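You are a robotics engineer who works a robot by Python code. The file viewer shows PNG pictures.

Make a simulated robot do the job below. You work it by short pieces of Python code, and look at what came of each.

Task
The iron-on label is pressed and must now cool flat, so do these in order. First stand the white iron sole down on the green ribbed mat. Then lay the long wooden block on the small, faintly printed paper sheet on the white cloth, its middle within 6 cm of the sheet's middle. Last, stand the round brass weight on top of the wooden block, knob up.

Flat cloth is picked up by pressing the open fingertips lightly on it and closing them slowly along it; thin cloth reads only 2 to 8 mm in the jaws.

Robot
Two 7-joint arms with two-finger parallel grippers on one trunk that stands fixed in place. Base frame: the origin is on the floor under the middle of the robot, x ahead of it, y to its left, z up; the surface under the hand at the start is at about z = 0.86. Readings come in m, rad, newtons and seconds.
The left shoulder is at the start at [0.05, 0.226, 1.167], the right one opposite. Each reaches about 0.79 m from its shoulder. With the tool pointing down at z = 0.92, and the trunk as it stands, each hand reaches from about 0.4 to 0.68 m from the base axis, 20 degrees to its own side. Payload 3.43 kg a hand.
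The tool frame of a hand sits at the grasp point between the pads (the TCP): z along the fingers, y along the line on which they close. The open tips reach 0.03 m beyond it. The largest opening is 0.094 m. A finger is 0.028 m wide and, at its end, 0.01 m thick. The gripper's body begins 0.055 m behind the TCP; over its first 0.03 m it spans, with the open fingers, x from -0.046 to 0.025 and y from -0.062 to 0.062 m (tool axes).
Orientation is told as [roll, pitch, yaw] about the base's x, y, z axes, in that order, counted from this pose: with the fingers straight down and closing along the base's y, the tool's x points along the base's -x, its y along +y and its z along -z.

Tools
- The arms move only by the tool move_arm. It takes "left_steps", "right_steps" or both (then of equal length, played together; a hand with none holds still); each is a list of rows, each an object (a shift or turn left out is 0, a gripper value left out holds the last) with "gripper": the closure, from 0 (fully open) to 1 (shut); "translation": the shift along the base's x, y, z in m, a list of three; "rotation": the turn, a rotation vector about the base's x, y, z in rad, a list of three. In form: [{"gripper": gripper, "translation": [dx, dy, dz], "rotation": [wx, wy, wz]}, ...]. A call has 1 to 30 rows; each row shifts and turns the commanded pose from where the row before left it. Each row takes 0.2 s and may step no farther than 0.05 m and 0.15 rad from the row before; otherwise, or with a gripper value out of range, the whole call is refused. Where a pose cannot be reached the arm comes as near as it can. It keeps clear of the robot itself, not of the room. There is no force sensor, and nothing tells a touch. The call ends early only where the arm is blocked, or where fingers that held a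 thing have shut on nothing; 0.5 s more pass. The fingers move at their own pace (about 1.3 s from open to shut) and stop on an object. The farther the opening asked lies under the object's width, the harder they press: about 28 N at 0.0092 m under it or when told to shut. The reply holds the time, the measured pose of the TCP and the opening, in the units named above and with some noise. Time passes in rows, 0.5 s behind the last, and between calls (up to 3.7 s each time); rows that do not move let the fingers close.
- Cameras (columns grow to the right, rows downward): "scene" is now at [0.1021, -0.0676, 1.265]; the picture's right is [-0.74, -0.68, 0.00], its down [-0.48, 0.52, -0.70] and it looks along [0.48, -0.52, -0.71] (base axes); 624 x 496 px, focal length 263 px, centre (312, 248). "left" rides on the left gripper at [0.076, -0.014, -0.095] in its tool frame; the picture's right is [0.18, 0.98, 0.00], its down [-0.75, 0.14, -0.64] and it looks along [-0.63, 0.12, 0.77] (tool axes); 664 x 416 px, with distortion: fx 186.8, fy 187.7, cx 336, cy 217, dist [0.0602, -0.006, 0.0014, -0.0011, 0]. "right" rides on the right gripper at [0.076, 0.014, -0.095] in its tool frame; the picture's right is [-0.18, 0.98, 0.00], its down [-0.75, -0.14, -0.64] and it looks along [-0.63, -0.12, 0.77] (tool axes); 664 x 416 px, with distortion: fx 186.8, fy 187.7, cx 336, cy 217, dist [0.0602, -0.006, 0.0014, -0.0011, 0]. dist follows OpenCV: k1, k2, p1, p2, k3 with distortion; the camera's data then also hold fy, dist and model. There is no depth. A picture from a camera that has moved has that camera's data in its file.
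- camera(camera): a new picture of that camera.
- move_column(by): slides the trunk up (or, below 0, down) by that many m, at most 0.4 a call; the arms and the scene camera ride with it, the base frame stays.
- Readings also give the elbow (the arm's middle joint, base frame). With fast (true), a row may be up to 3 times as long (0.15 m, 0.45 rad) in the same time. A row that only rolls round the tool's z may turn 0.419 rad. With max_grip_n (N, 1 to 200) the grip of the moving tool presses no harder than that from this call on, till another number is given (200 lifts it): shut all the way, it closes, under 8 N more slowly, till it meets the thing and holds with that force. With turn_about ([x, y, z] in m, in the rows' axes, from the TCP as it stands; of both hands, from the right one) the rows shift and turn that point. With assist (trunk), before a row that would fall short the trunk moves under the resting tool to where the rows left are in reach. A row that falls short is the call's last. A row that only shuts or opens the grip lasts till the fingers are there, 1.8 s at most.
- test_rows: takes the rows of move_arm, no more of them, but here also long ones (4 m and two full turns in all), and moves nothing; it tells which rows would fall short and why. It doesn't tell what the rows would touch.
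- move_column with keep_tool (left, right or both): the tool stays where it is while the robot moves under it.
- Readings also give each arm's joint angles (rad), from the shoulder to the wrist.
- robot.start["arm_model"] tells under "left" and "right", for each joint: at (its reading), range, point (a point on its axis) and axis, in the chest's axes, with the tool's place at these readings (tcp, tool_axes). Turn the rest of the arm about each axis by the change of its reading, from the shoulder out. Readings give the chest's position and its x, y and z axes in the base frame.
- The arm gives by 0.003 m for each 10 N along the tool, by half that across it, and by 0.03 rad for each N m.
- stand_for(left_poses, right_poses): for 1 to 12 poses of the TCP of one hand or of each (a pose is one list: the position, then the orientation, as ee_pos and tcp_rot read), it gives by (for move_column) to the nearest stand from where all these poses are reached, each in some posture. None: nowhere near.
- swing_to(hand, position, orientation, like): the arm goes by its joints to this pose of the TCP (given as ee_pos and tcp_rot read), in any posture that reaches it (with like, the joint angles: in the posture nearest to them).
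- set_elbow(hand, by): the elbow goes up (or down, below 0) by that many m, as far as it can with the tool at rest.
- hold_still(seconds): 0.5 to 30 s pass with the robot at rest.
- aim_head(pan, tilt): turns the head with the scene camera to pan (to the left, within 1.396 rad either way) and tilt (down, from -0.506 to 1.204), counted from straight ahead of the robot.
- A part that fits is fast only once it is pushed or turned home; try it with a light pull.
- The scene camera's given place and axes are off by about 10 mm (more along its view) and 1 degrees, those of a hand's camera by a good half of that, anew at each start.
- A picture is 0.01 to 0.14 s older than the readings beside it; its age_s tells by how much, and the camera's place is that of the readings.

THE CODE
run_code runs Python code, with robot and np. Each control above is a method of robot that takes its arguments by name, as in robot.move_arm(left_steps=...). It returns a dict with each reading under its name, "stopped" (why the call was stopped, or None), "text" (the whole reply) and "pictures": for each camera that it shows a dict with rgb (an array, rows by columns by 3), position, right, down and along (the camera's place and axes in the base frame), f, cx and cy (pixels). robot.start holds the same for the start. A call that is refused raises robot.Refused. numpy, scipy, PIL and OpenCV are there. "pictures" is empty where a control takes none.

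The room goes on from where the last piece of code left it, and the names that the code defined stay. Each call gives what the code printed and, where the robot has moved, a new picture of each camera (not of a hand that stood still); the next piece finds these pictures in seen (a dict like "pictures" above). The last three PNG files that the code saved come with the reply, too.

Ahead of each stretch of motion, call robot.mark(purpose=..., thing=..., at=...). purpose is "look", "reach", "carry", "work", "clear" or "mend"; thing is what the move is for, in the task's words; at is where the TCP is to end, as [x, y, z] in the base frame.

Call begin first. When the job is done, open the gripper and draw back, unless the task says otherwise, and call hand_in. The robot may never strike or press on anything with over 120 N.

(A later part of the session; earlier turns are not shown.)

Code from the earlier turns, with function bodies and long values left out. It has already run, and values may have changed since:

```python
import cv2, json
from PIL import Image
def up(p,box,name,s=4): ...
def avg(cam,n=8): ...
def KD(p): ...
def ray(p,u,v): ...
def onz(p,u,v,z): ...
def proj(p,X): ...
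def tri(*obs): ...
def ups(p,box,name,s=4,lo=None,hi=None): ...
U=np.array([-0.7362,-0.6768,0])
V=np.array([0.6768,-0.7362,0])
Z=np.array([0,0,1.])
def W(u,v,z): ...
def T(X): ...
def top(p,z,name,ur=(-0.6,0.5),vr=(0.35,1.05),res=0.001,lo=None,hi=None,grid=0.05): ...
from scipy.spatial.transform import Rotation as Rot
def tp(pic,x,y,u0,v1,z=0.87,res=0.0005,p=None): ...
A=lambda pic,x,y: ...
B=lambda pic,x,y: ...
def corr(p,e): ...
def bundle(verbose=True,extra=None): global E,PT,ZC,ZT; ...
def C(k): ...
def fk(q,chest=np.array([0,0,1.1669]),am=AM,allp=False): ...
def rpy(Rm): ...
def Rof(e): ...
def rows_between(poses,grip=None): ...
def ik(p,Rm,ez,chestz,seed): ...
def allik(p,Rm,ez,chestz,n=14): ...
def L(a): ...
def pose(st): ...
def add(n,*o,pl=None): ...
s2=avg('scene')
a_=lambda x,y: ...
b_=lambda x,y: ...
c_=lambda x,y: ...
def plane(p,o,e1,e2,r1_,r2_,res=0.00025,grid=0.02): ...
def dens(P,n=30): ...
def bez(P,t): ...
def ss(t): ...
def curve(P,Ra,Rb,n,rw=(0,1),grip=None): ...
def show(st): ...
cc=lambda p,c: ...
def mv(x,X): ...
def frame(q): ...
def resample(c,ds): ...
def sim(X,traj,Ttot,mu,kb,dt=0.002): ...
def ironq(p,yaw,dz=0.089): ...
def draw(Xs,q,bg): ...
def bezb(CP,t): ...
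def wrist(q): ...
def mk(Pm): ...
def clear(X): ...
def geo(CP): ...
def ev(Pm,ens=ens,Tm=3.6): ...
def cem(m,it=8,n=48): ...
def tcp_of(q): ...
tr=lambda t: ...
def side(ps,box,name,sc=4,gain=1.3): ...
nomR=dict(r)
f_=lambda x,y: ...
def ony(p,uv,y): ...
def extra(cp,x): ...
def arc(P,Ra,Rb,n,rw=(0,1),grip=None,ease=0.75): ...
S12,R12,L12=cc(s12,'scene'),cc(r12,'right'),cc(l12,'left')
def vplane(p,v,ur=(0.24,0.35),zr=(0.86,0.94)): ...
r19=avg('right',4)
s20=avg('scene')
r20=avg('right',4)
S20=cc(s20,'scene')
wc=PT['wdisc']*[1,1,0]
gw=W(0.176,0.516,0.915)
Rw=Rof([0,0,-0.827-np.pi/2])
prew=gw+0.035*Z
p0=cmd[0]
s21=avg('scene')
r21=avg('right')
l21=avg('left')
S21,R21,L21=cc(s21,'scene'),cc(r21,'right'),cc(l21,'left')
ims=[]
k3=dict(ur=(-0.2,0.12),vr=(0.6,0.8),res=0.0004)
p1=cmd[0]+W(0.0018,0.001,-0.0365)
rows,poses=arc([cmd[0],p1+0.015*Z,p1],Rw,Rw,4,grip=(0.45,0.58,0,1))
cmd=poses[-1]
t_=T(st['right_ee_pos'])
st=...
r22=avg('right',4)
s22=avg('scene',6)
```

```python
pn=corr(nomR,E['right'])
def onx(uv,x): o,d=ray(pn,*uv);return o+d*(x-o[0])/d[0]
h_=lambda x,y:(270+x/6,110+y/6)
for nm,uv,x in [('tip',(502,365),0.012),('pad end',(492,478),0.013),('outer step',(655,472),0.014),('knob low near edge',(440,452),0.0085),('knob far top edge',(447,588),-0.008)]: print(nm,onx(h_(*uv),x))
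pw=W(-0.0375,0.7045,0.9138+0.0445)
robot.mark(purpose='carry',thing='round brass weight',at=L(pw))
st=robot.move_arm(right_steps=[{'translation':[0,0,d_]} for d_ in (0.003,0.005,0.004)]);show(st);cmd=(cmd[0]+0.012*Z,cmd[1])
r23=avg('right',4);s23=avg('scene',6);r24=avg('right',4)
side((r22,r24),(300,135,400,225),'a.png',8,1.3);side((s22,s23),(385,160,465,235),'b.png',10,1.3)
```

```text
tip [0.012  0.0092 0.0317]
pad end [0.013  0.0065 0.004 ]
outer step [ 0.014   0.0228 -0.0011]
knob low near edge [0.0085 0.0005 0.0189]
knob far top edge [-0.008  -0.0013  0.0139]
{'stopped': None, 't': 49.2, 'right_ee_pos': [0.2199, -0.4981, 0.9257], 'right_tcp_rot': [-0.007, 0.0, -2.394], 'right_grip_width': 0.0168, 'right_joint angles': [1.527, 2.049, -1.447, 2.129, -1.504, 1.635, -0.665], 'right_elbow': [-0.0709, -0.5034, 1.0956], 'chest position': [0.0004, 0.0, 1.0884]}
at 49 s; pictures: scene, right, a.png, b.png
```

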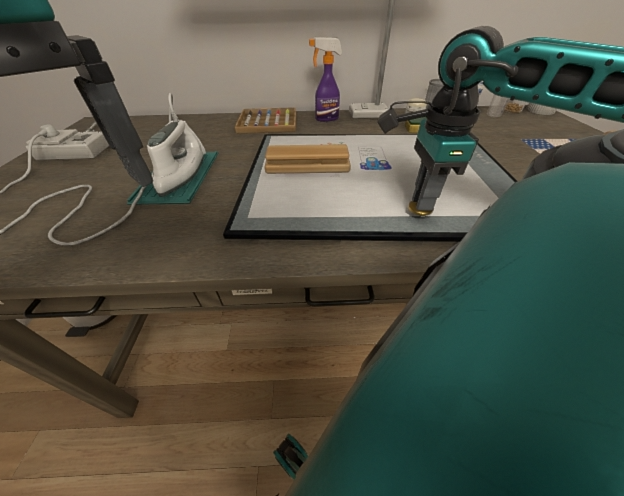

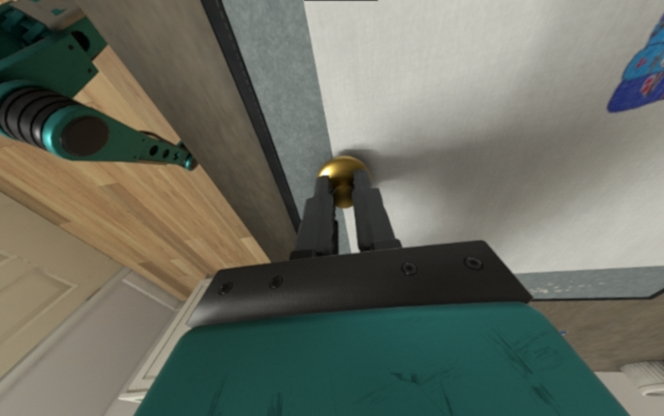

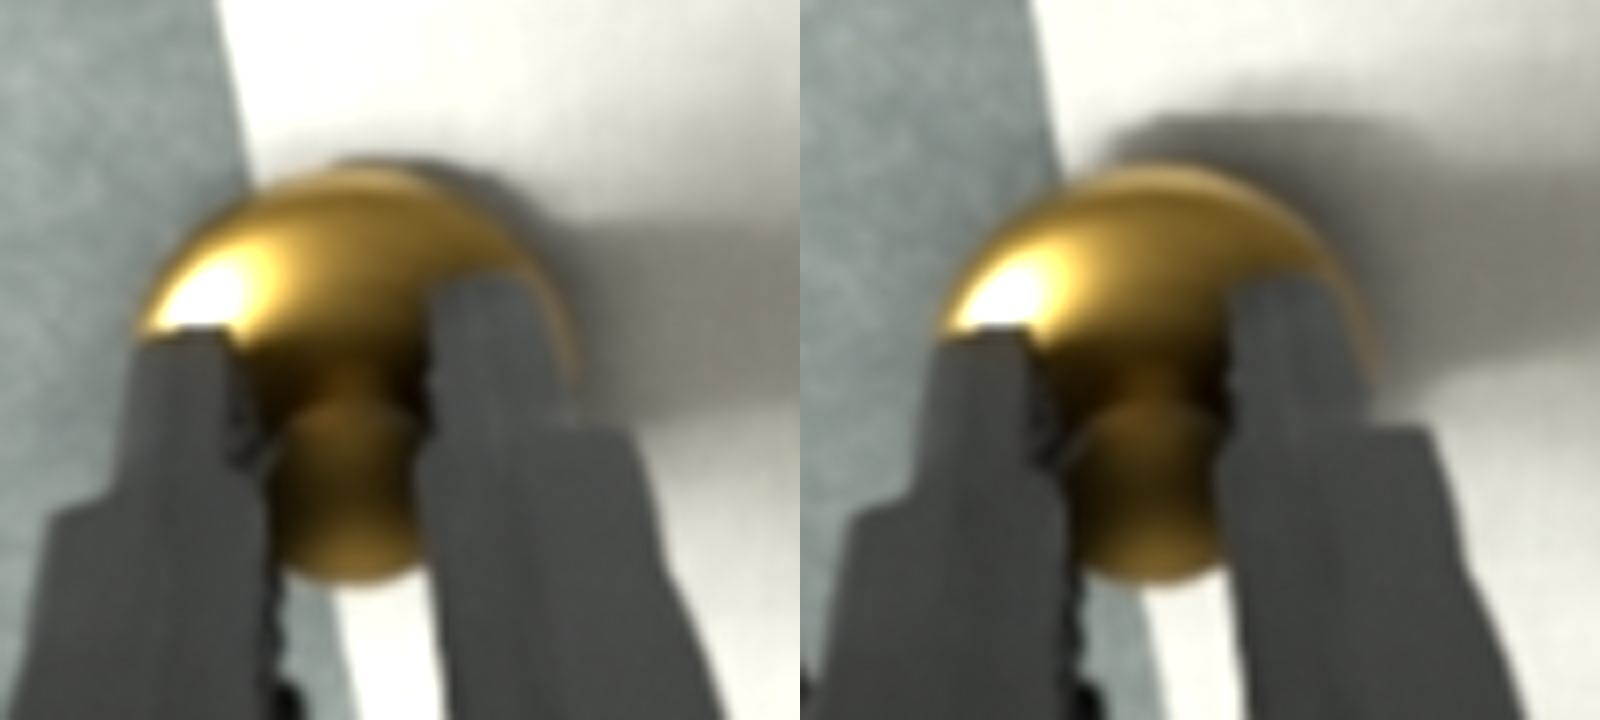

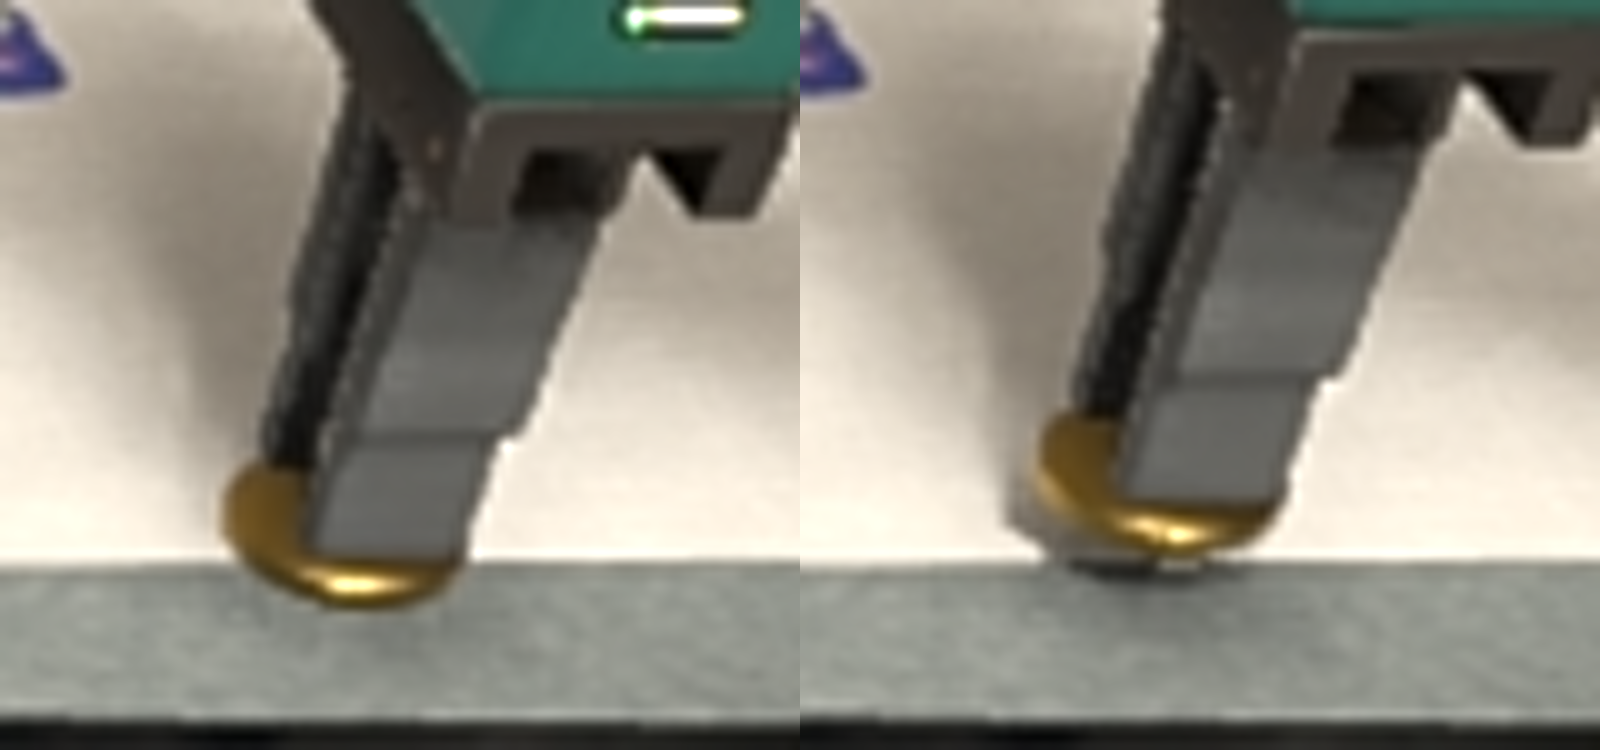

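```python
p0=cmd[0];hov=pw+0.014*Z
rows,poses=arc([p0,p0+W(-0.02,0.02,0.04),hov+W(0.06,-0.05,0.03),hov+0.022*Z,hov],Rw,Rw,13)
for p,Rm in poses: print(T(p)-T(pw))
t_=robot.test_rows(right_steps=rows+[{'translation':[0,0,-0.015]}])['text'];print(t_)
assert 'every row' in t_
st=robot.move_arm(right_steps=rows);show(st);cmd=poses[-1];print(T(cmd[0]),T(st['right_ee_pos']));st25=st
s25=avg('scene');r25=avg('right');l25=avg('left');S25,R25,L25=cc(s25,'scene'),cc(r25,'right'),cc(l25,'left')
k4=dict(ur=(-0.15,0.08),vr=(0.64,0.77),res=0.0003,grid=0.02)
zd=st['right_ee_pos'][2]-0.034
Image.fromarray(np.vstack([top(R25,0.918,None,**k4),top(R25,zd,None,**k4)])).save('a.png')
Image.fromarray(np.vstack([plane(p,0.7045*V,U,Z,(-0.15,0.08),(0.85,0.97),res=0.0003,grid=0.02) for p in (S25,L25)])).save('b.png')
```

```text
len 0.304 max step 0.0321 0.0
[ 0.2153 -0.1875 -0.0328]
[ 0.2105 -0.1829 -0.0258]
[ 0.2004 -0.1736 -0.0166]
[ 0.1855 -0.1603 -0.007 ]
[ 0.1669 -0.1438  0.0021]
[ 0.1455 -0.125   0.0104]
[ 0.1224 -0.1049  0.0177]
[ 0.0985 -0.0842  0.0235]
[ 0.0749 -0.0638  0.0277]
[ 0.0524 -0.0445  0.03  ]
[ 0.0323 -0.0273  0.0301]
[ 0.0155 -0.0131  0.0276]
[ 0.0037 -0.0031  0.0219]
[0.    0.    0.014]
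every row is in reach
{'stopped': None, 't': 52.2, 'right_ee_pos': [0.5055, -0.4925, 0.9711], 'right_tcp_rot': [-0.002, -0.002, -2.395], 'right_grip_width': 0.0168, 'right_joint angles': [1.585, 1.047, -1.323, 1.084, -1.688, 1.805, -0.724], 'right_elbow': [0.2195, -0.4782, 1.0956], 'chest position': [0.0005, 0.0001, 1.0884]}
[-0.0375  0.7045  0.9723] [-0.0388  0.7047  0.9711]
at 52 s; pictures: scene, right, a.png, b.png
```

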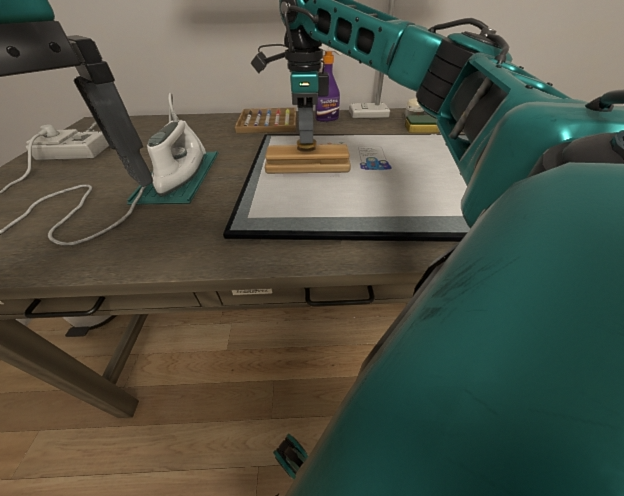

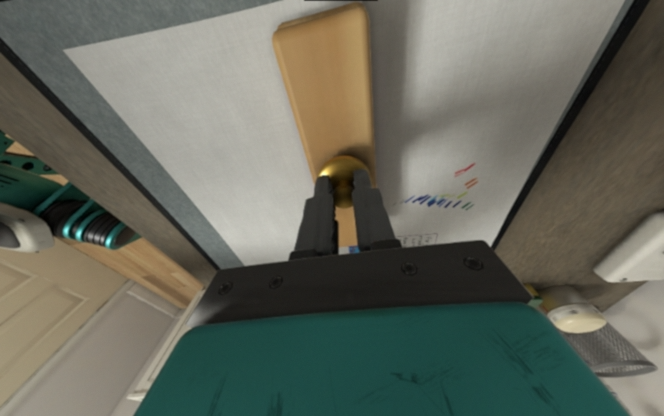

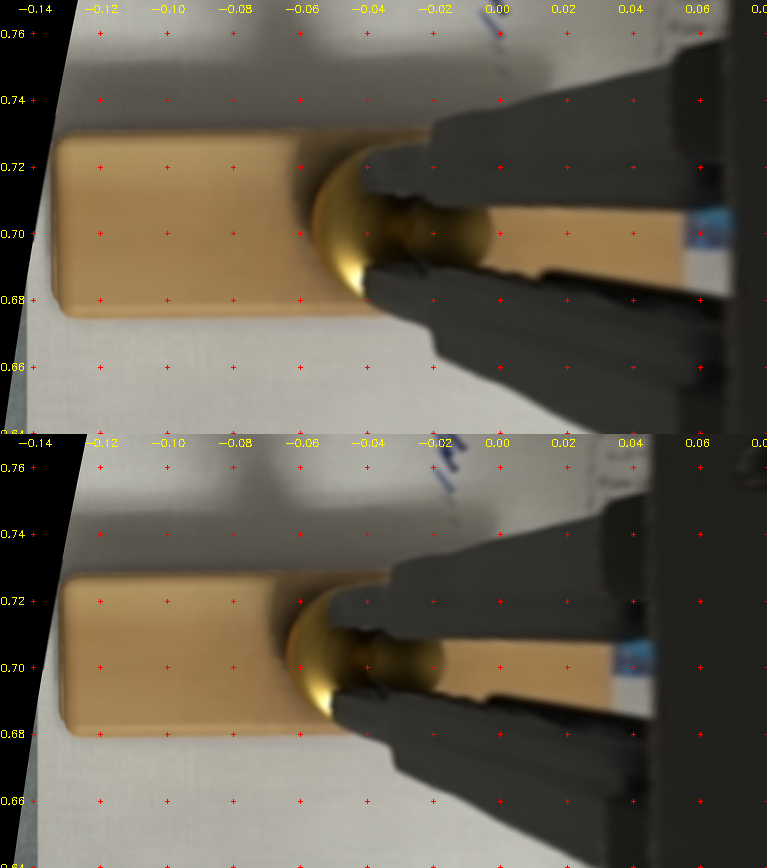

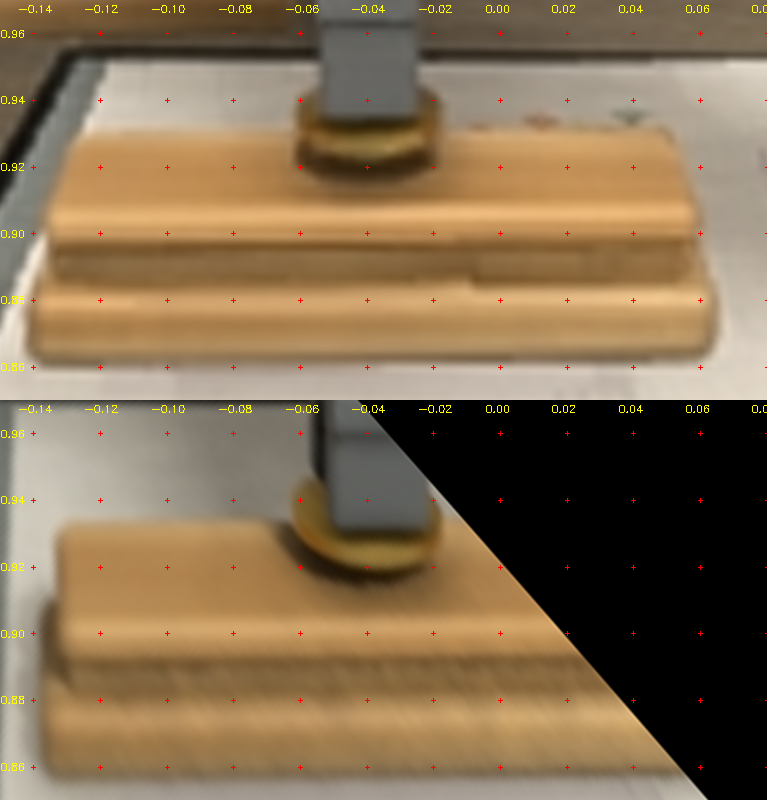

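```python
st=robot.move_arm(right_steps=[{'translation':[0,0,-d_]} for d_ in (0.004,0.005,0.003,0.0015)]);show(st);cmd=(cmd[0]-0.0135*Z,cmd[1]);print(T(cmd[0]),T(st['right_ee_pos']))
s26=avg('scene');r26=avg('right');l26=avg('left');S26,R26,L26=cc(s26,'scene'),cc(r26,'right'),cc(l26,'left')
Image.fromarray(np.vstack([plane(p,0.7045*V,U,Z,(-0.15,0.08),(0.85,0.97),res=0.0003,grid=0.02) for p in (S26,L26)])).save('b.png')
side((r25,r26),(290,125,400,225),'a.png',7,1.3)
```

```text
{'stopped': None, 't': 53.2, 'right_ee_pos': [0.505, -0.4909, 0.9604], 'right_tcp_rot': [0.0, -0.001, -2.395], 'right_grip_width': 0.0168, 'right_joint angles': [1.559, 1.054, -1.325, 1.096, -1.684, 1.777, -0.717], 'right_elbow': [0.2176, -0.4781, 1.0906], 'chest position': [0.0003, 0.0002, 1.0885]}
[-0.0375  0.7045  0.9588] [-0.0395  0.7032  0.9604]
at 53 s; pictures: scene, right, b.png, a.png
```

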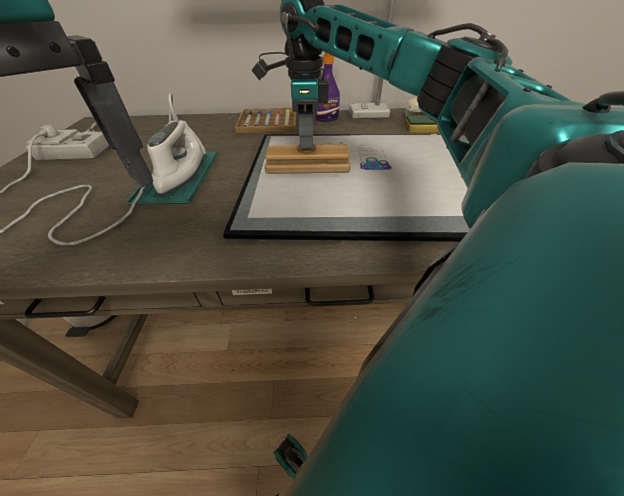

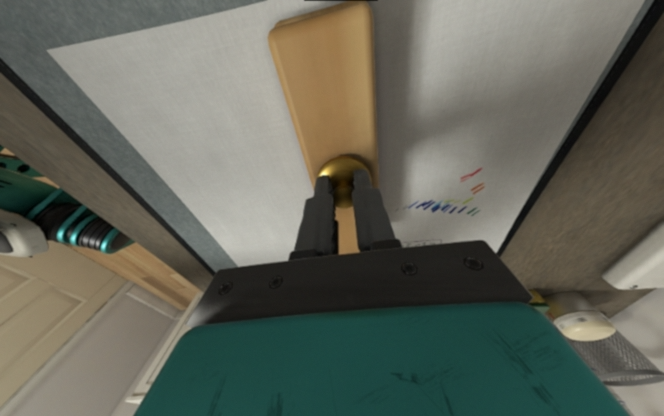

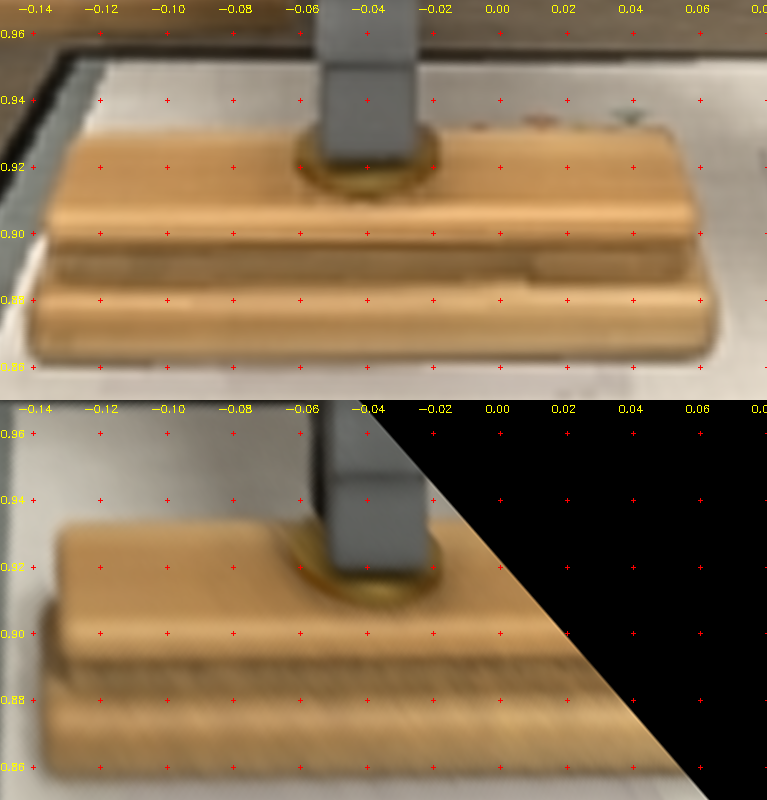

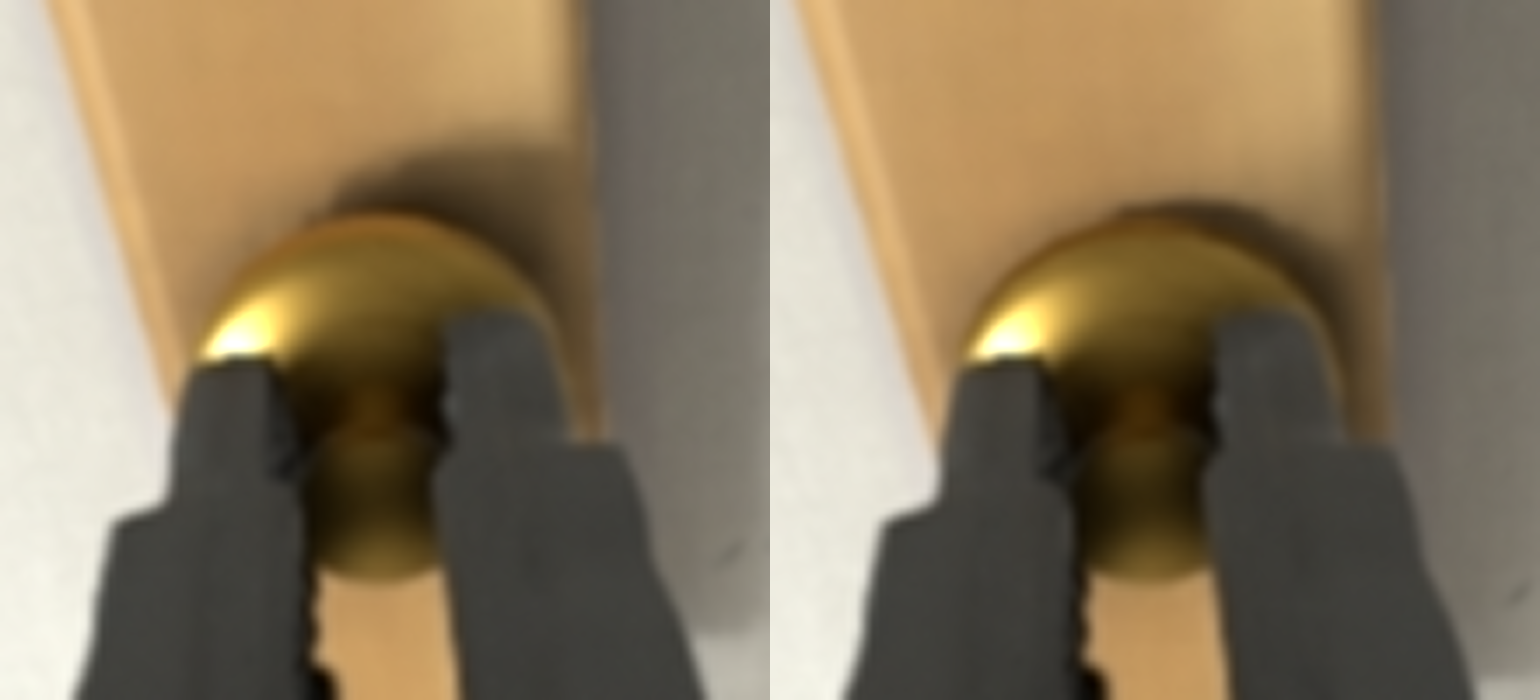

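```python
p0=cmd[0];pe=p0+W(0.06,-0.07,0.14)
rows,poses=arc([p0,p0+0.09*Z,pe],Rw,Rw,8,grip=(0.55,0,0,0.5))
t_=robot.test_rows(right_steps=rows)['text'];print(t_)
if 'every row' not in t_:
    pe=p0+W(0.06,-0.05,0.12);rows,poses=arc([p0,p0+0.08*Z,pe],Rw,Rot.from_rotvec(0.25*U).as_matrix()@Rw,8,rw=(0.3,1),grip=(0.55,0,0,0.5))
    t_=robot.test_rows(right_steps=rows)['text'];print(t_)
assert 'every row' in t_
robot.mark(purpose='clear',thing='round brass weight',at=L(pe))
st=robot.move_arm(right_steps=[{'gripper':0.55}]+rows);show(st)
s27=avg('scene');r27=avg('right');l27=avg('left');S27,R27,L27=cc(s27,'scene'),cc(r27,'right'),cc(l27,'left')
ups(s27,(20,70,400,250),'a.png',4)
k3=dict(ur=(-0.2,0.12),vr=(0.6,0.8),res=0.0004)
Image.fromarray(np.vstack([np.hstack([top(S27,z,None,**k3),top(R27,z,None,**k3)]) for z in (0.876,0.921)])).save('b.png')
Image.fromarray(np.clip(np.vstack([cv2.resize(x['rgb'][20:260],None,fx=2.3,fy=2.3,interpolation=cv2.INTER_CUBIC) for x in (s2,s27)]),0,255).astype(np.uint8)).save('c.png')
```

```text
len 0.177 max step 0.0299 0.0
every row is in reach
{'stopped': None, 't': 56.0, 'right_ee_pos': [0.4112, -0.4783, 1.0993], 'right_tcp_rot': [-0.001, 0.001, -2.393], 'right_grip_width': 0.0936, 'right_joint angles': [2.243, 1.225, -1.798, 1.386, -1.421, 2.011, -0.576], 'right_elbow': [0.1496, -0.505, 1.1645], 'chest position': [0.0004, 0.0001, 1.0889]}
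at 56 s; pictures: scene, right, a.png, b.png, c.png
```

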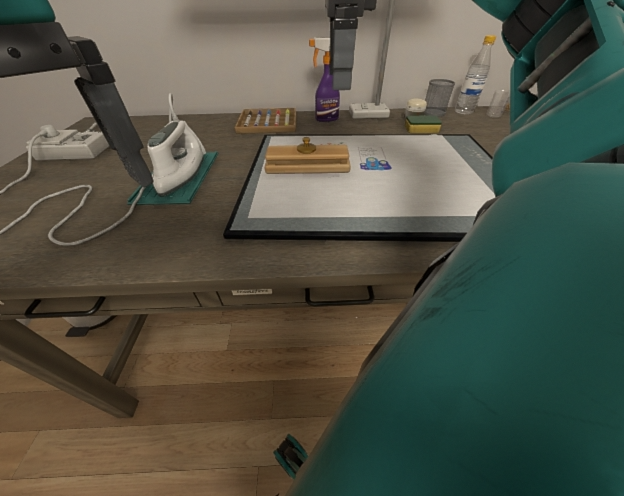

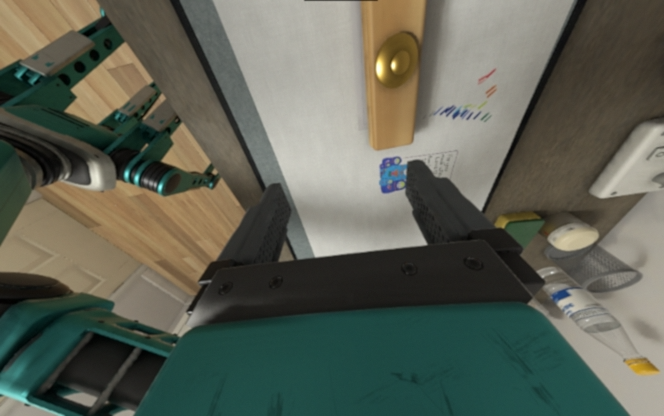

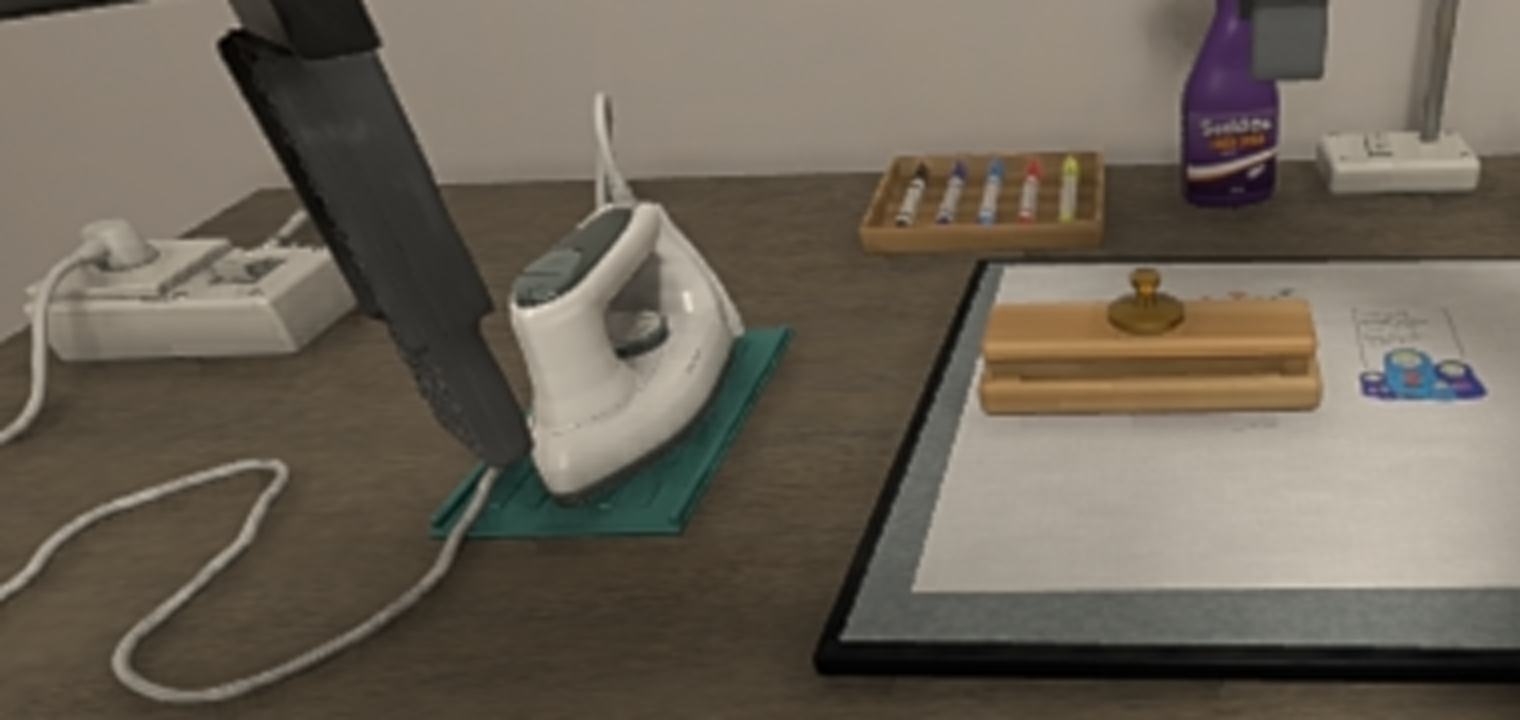

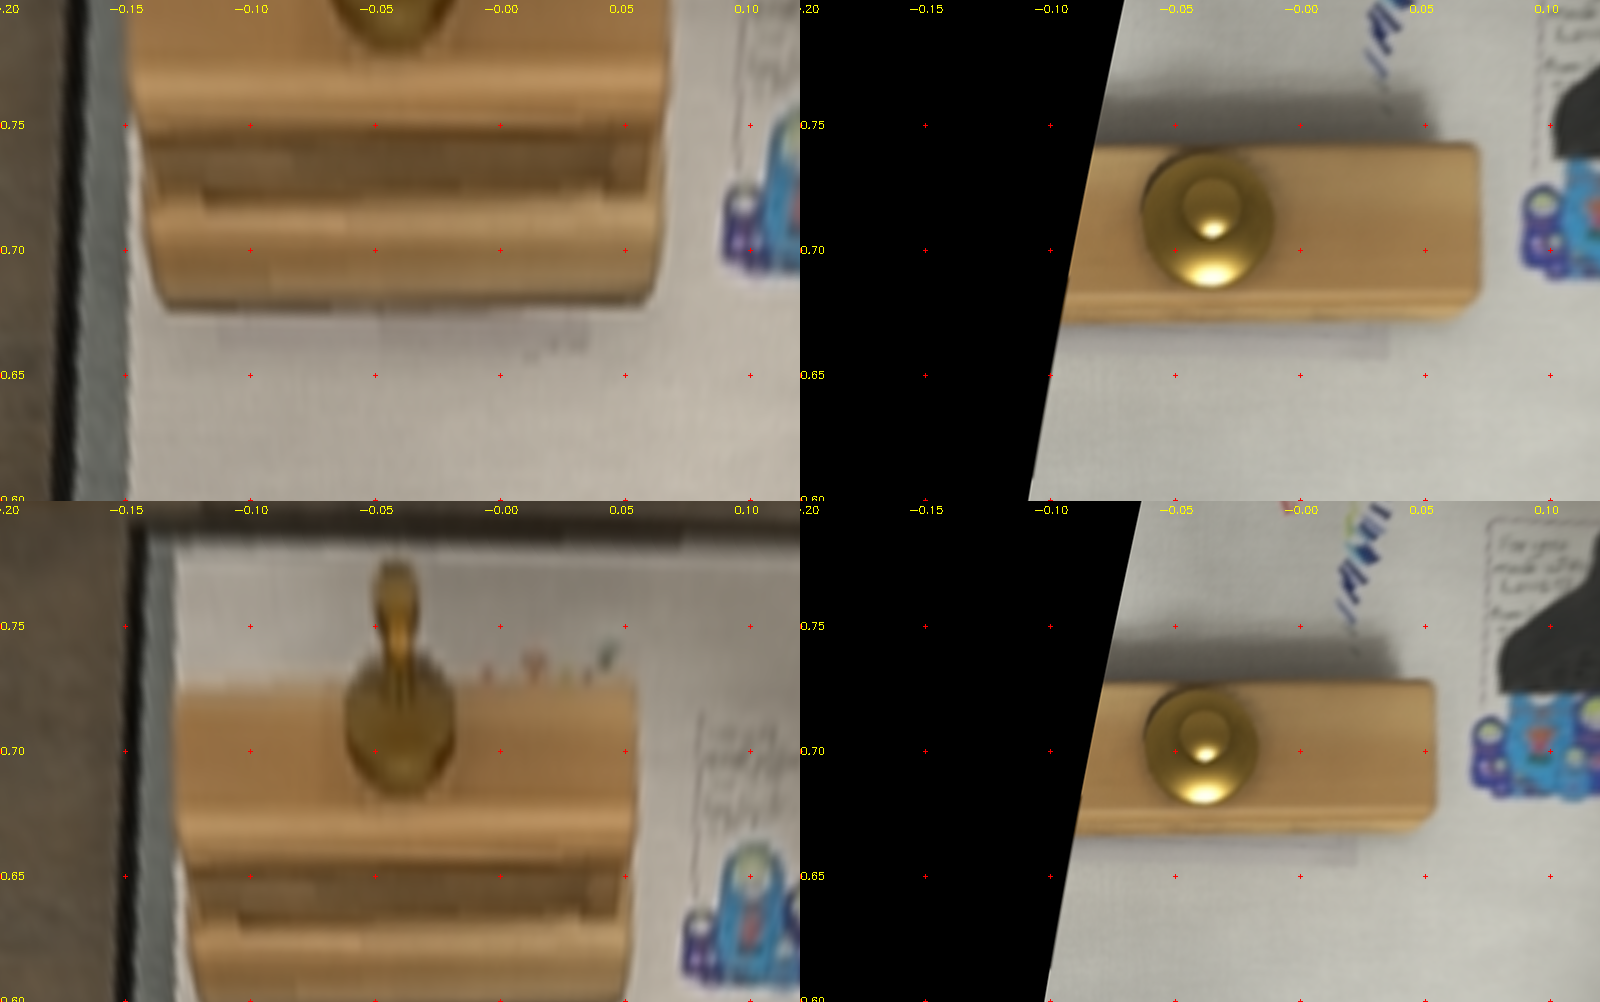

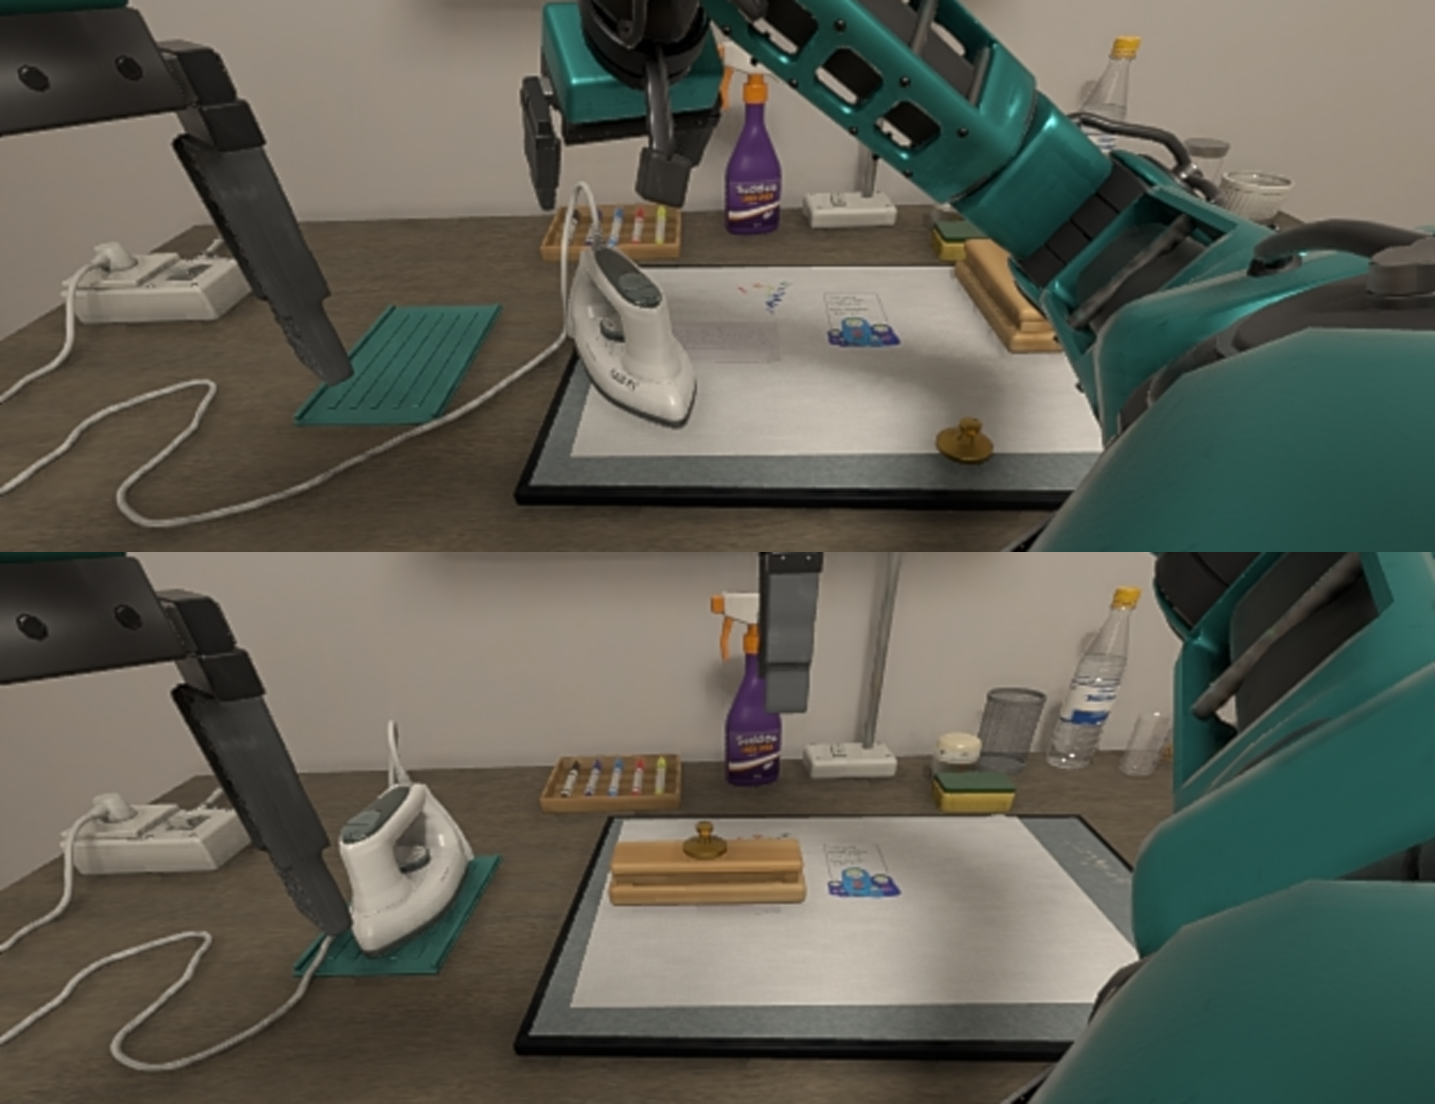

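Request:
hand_in()

```text
Handed in.
```

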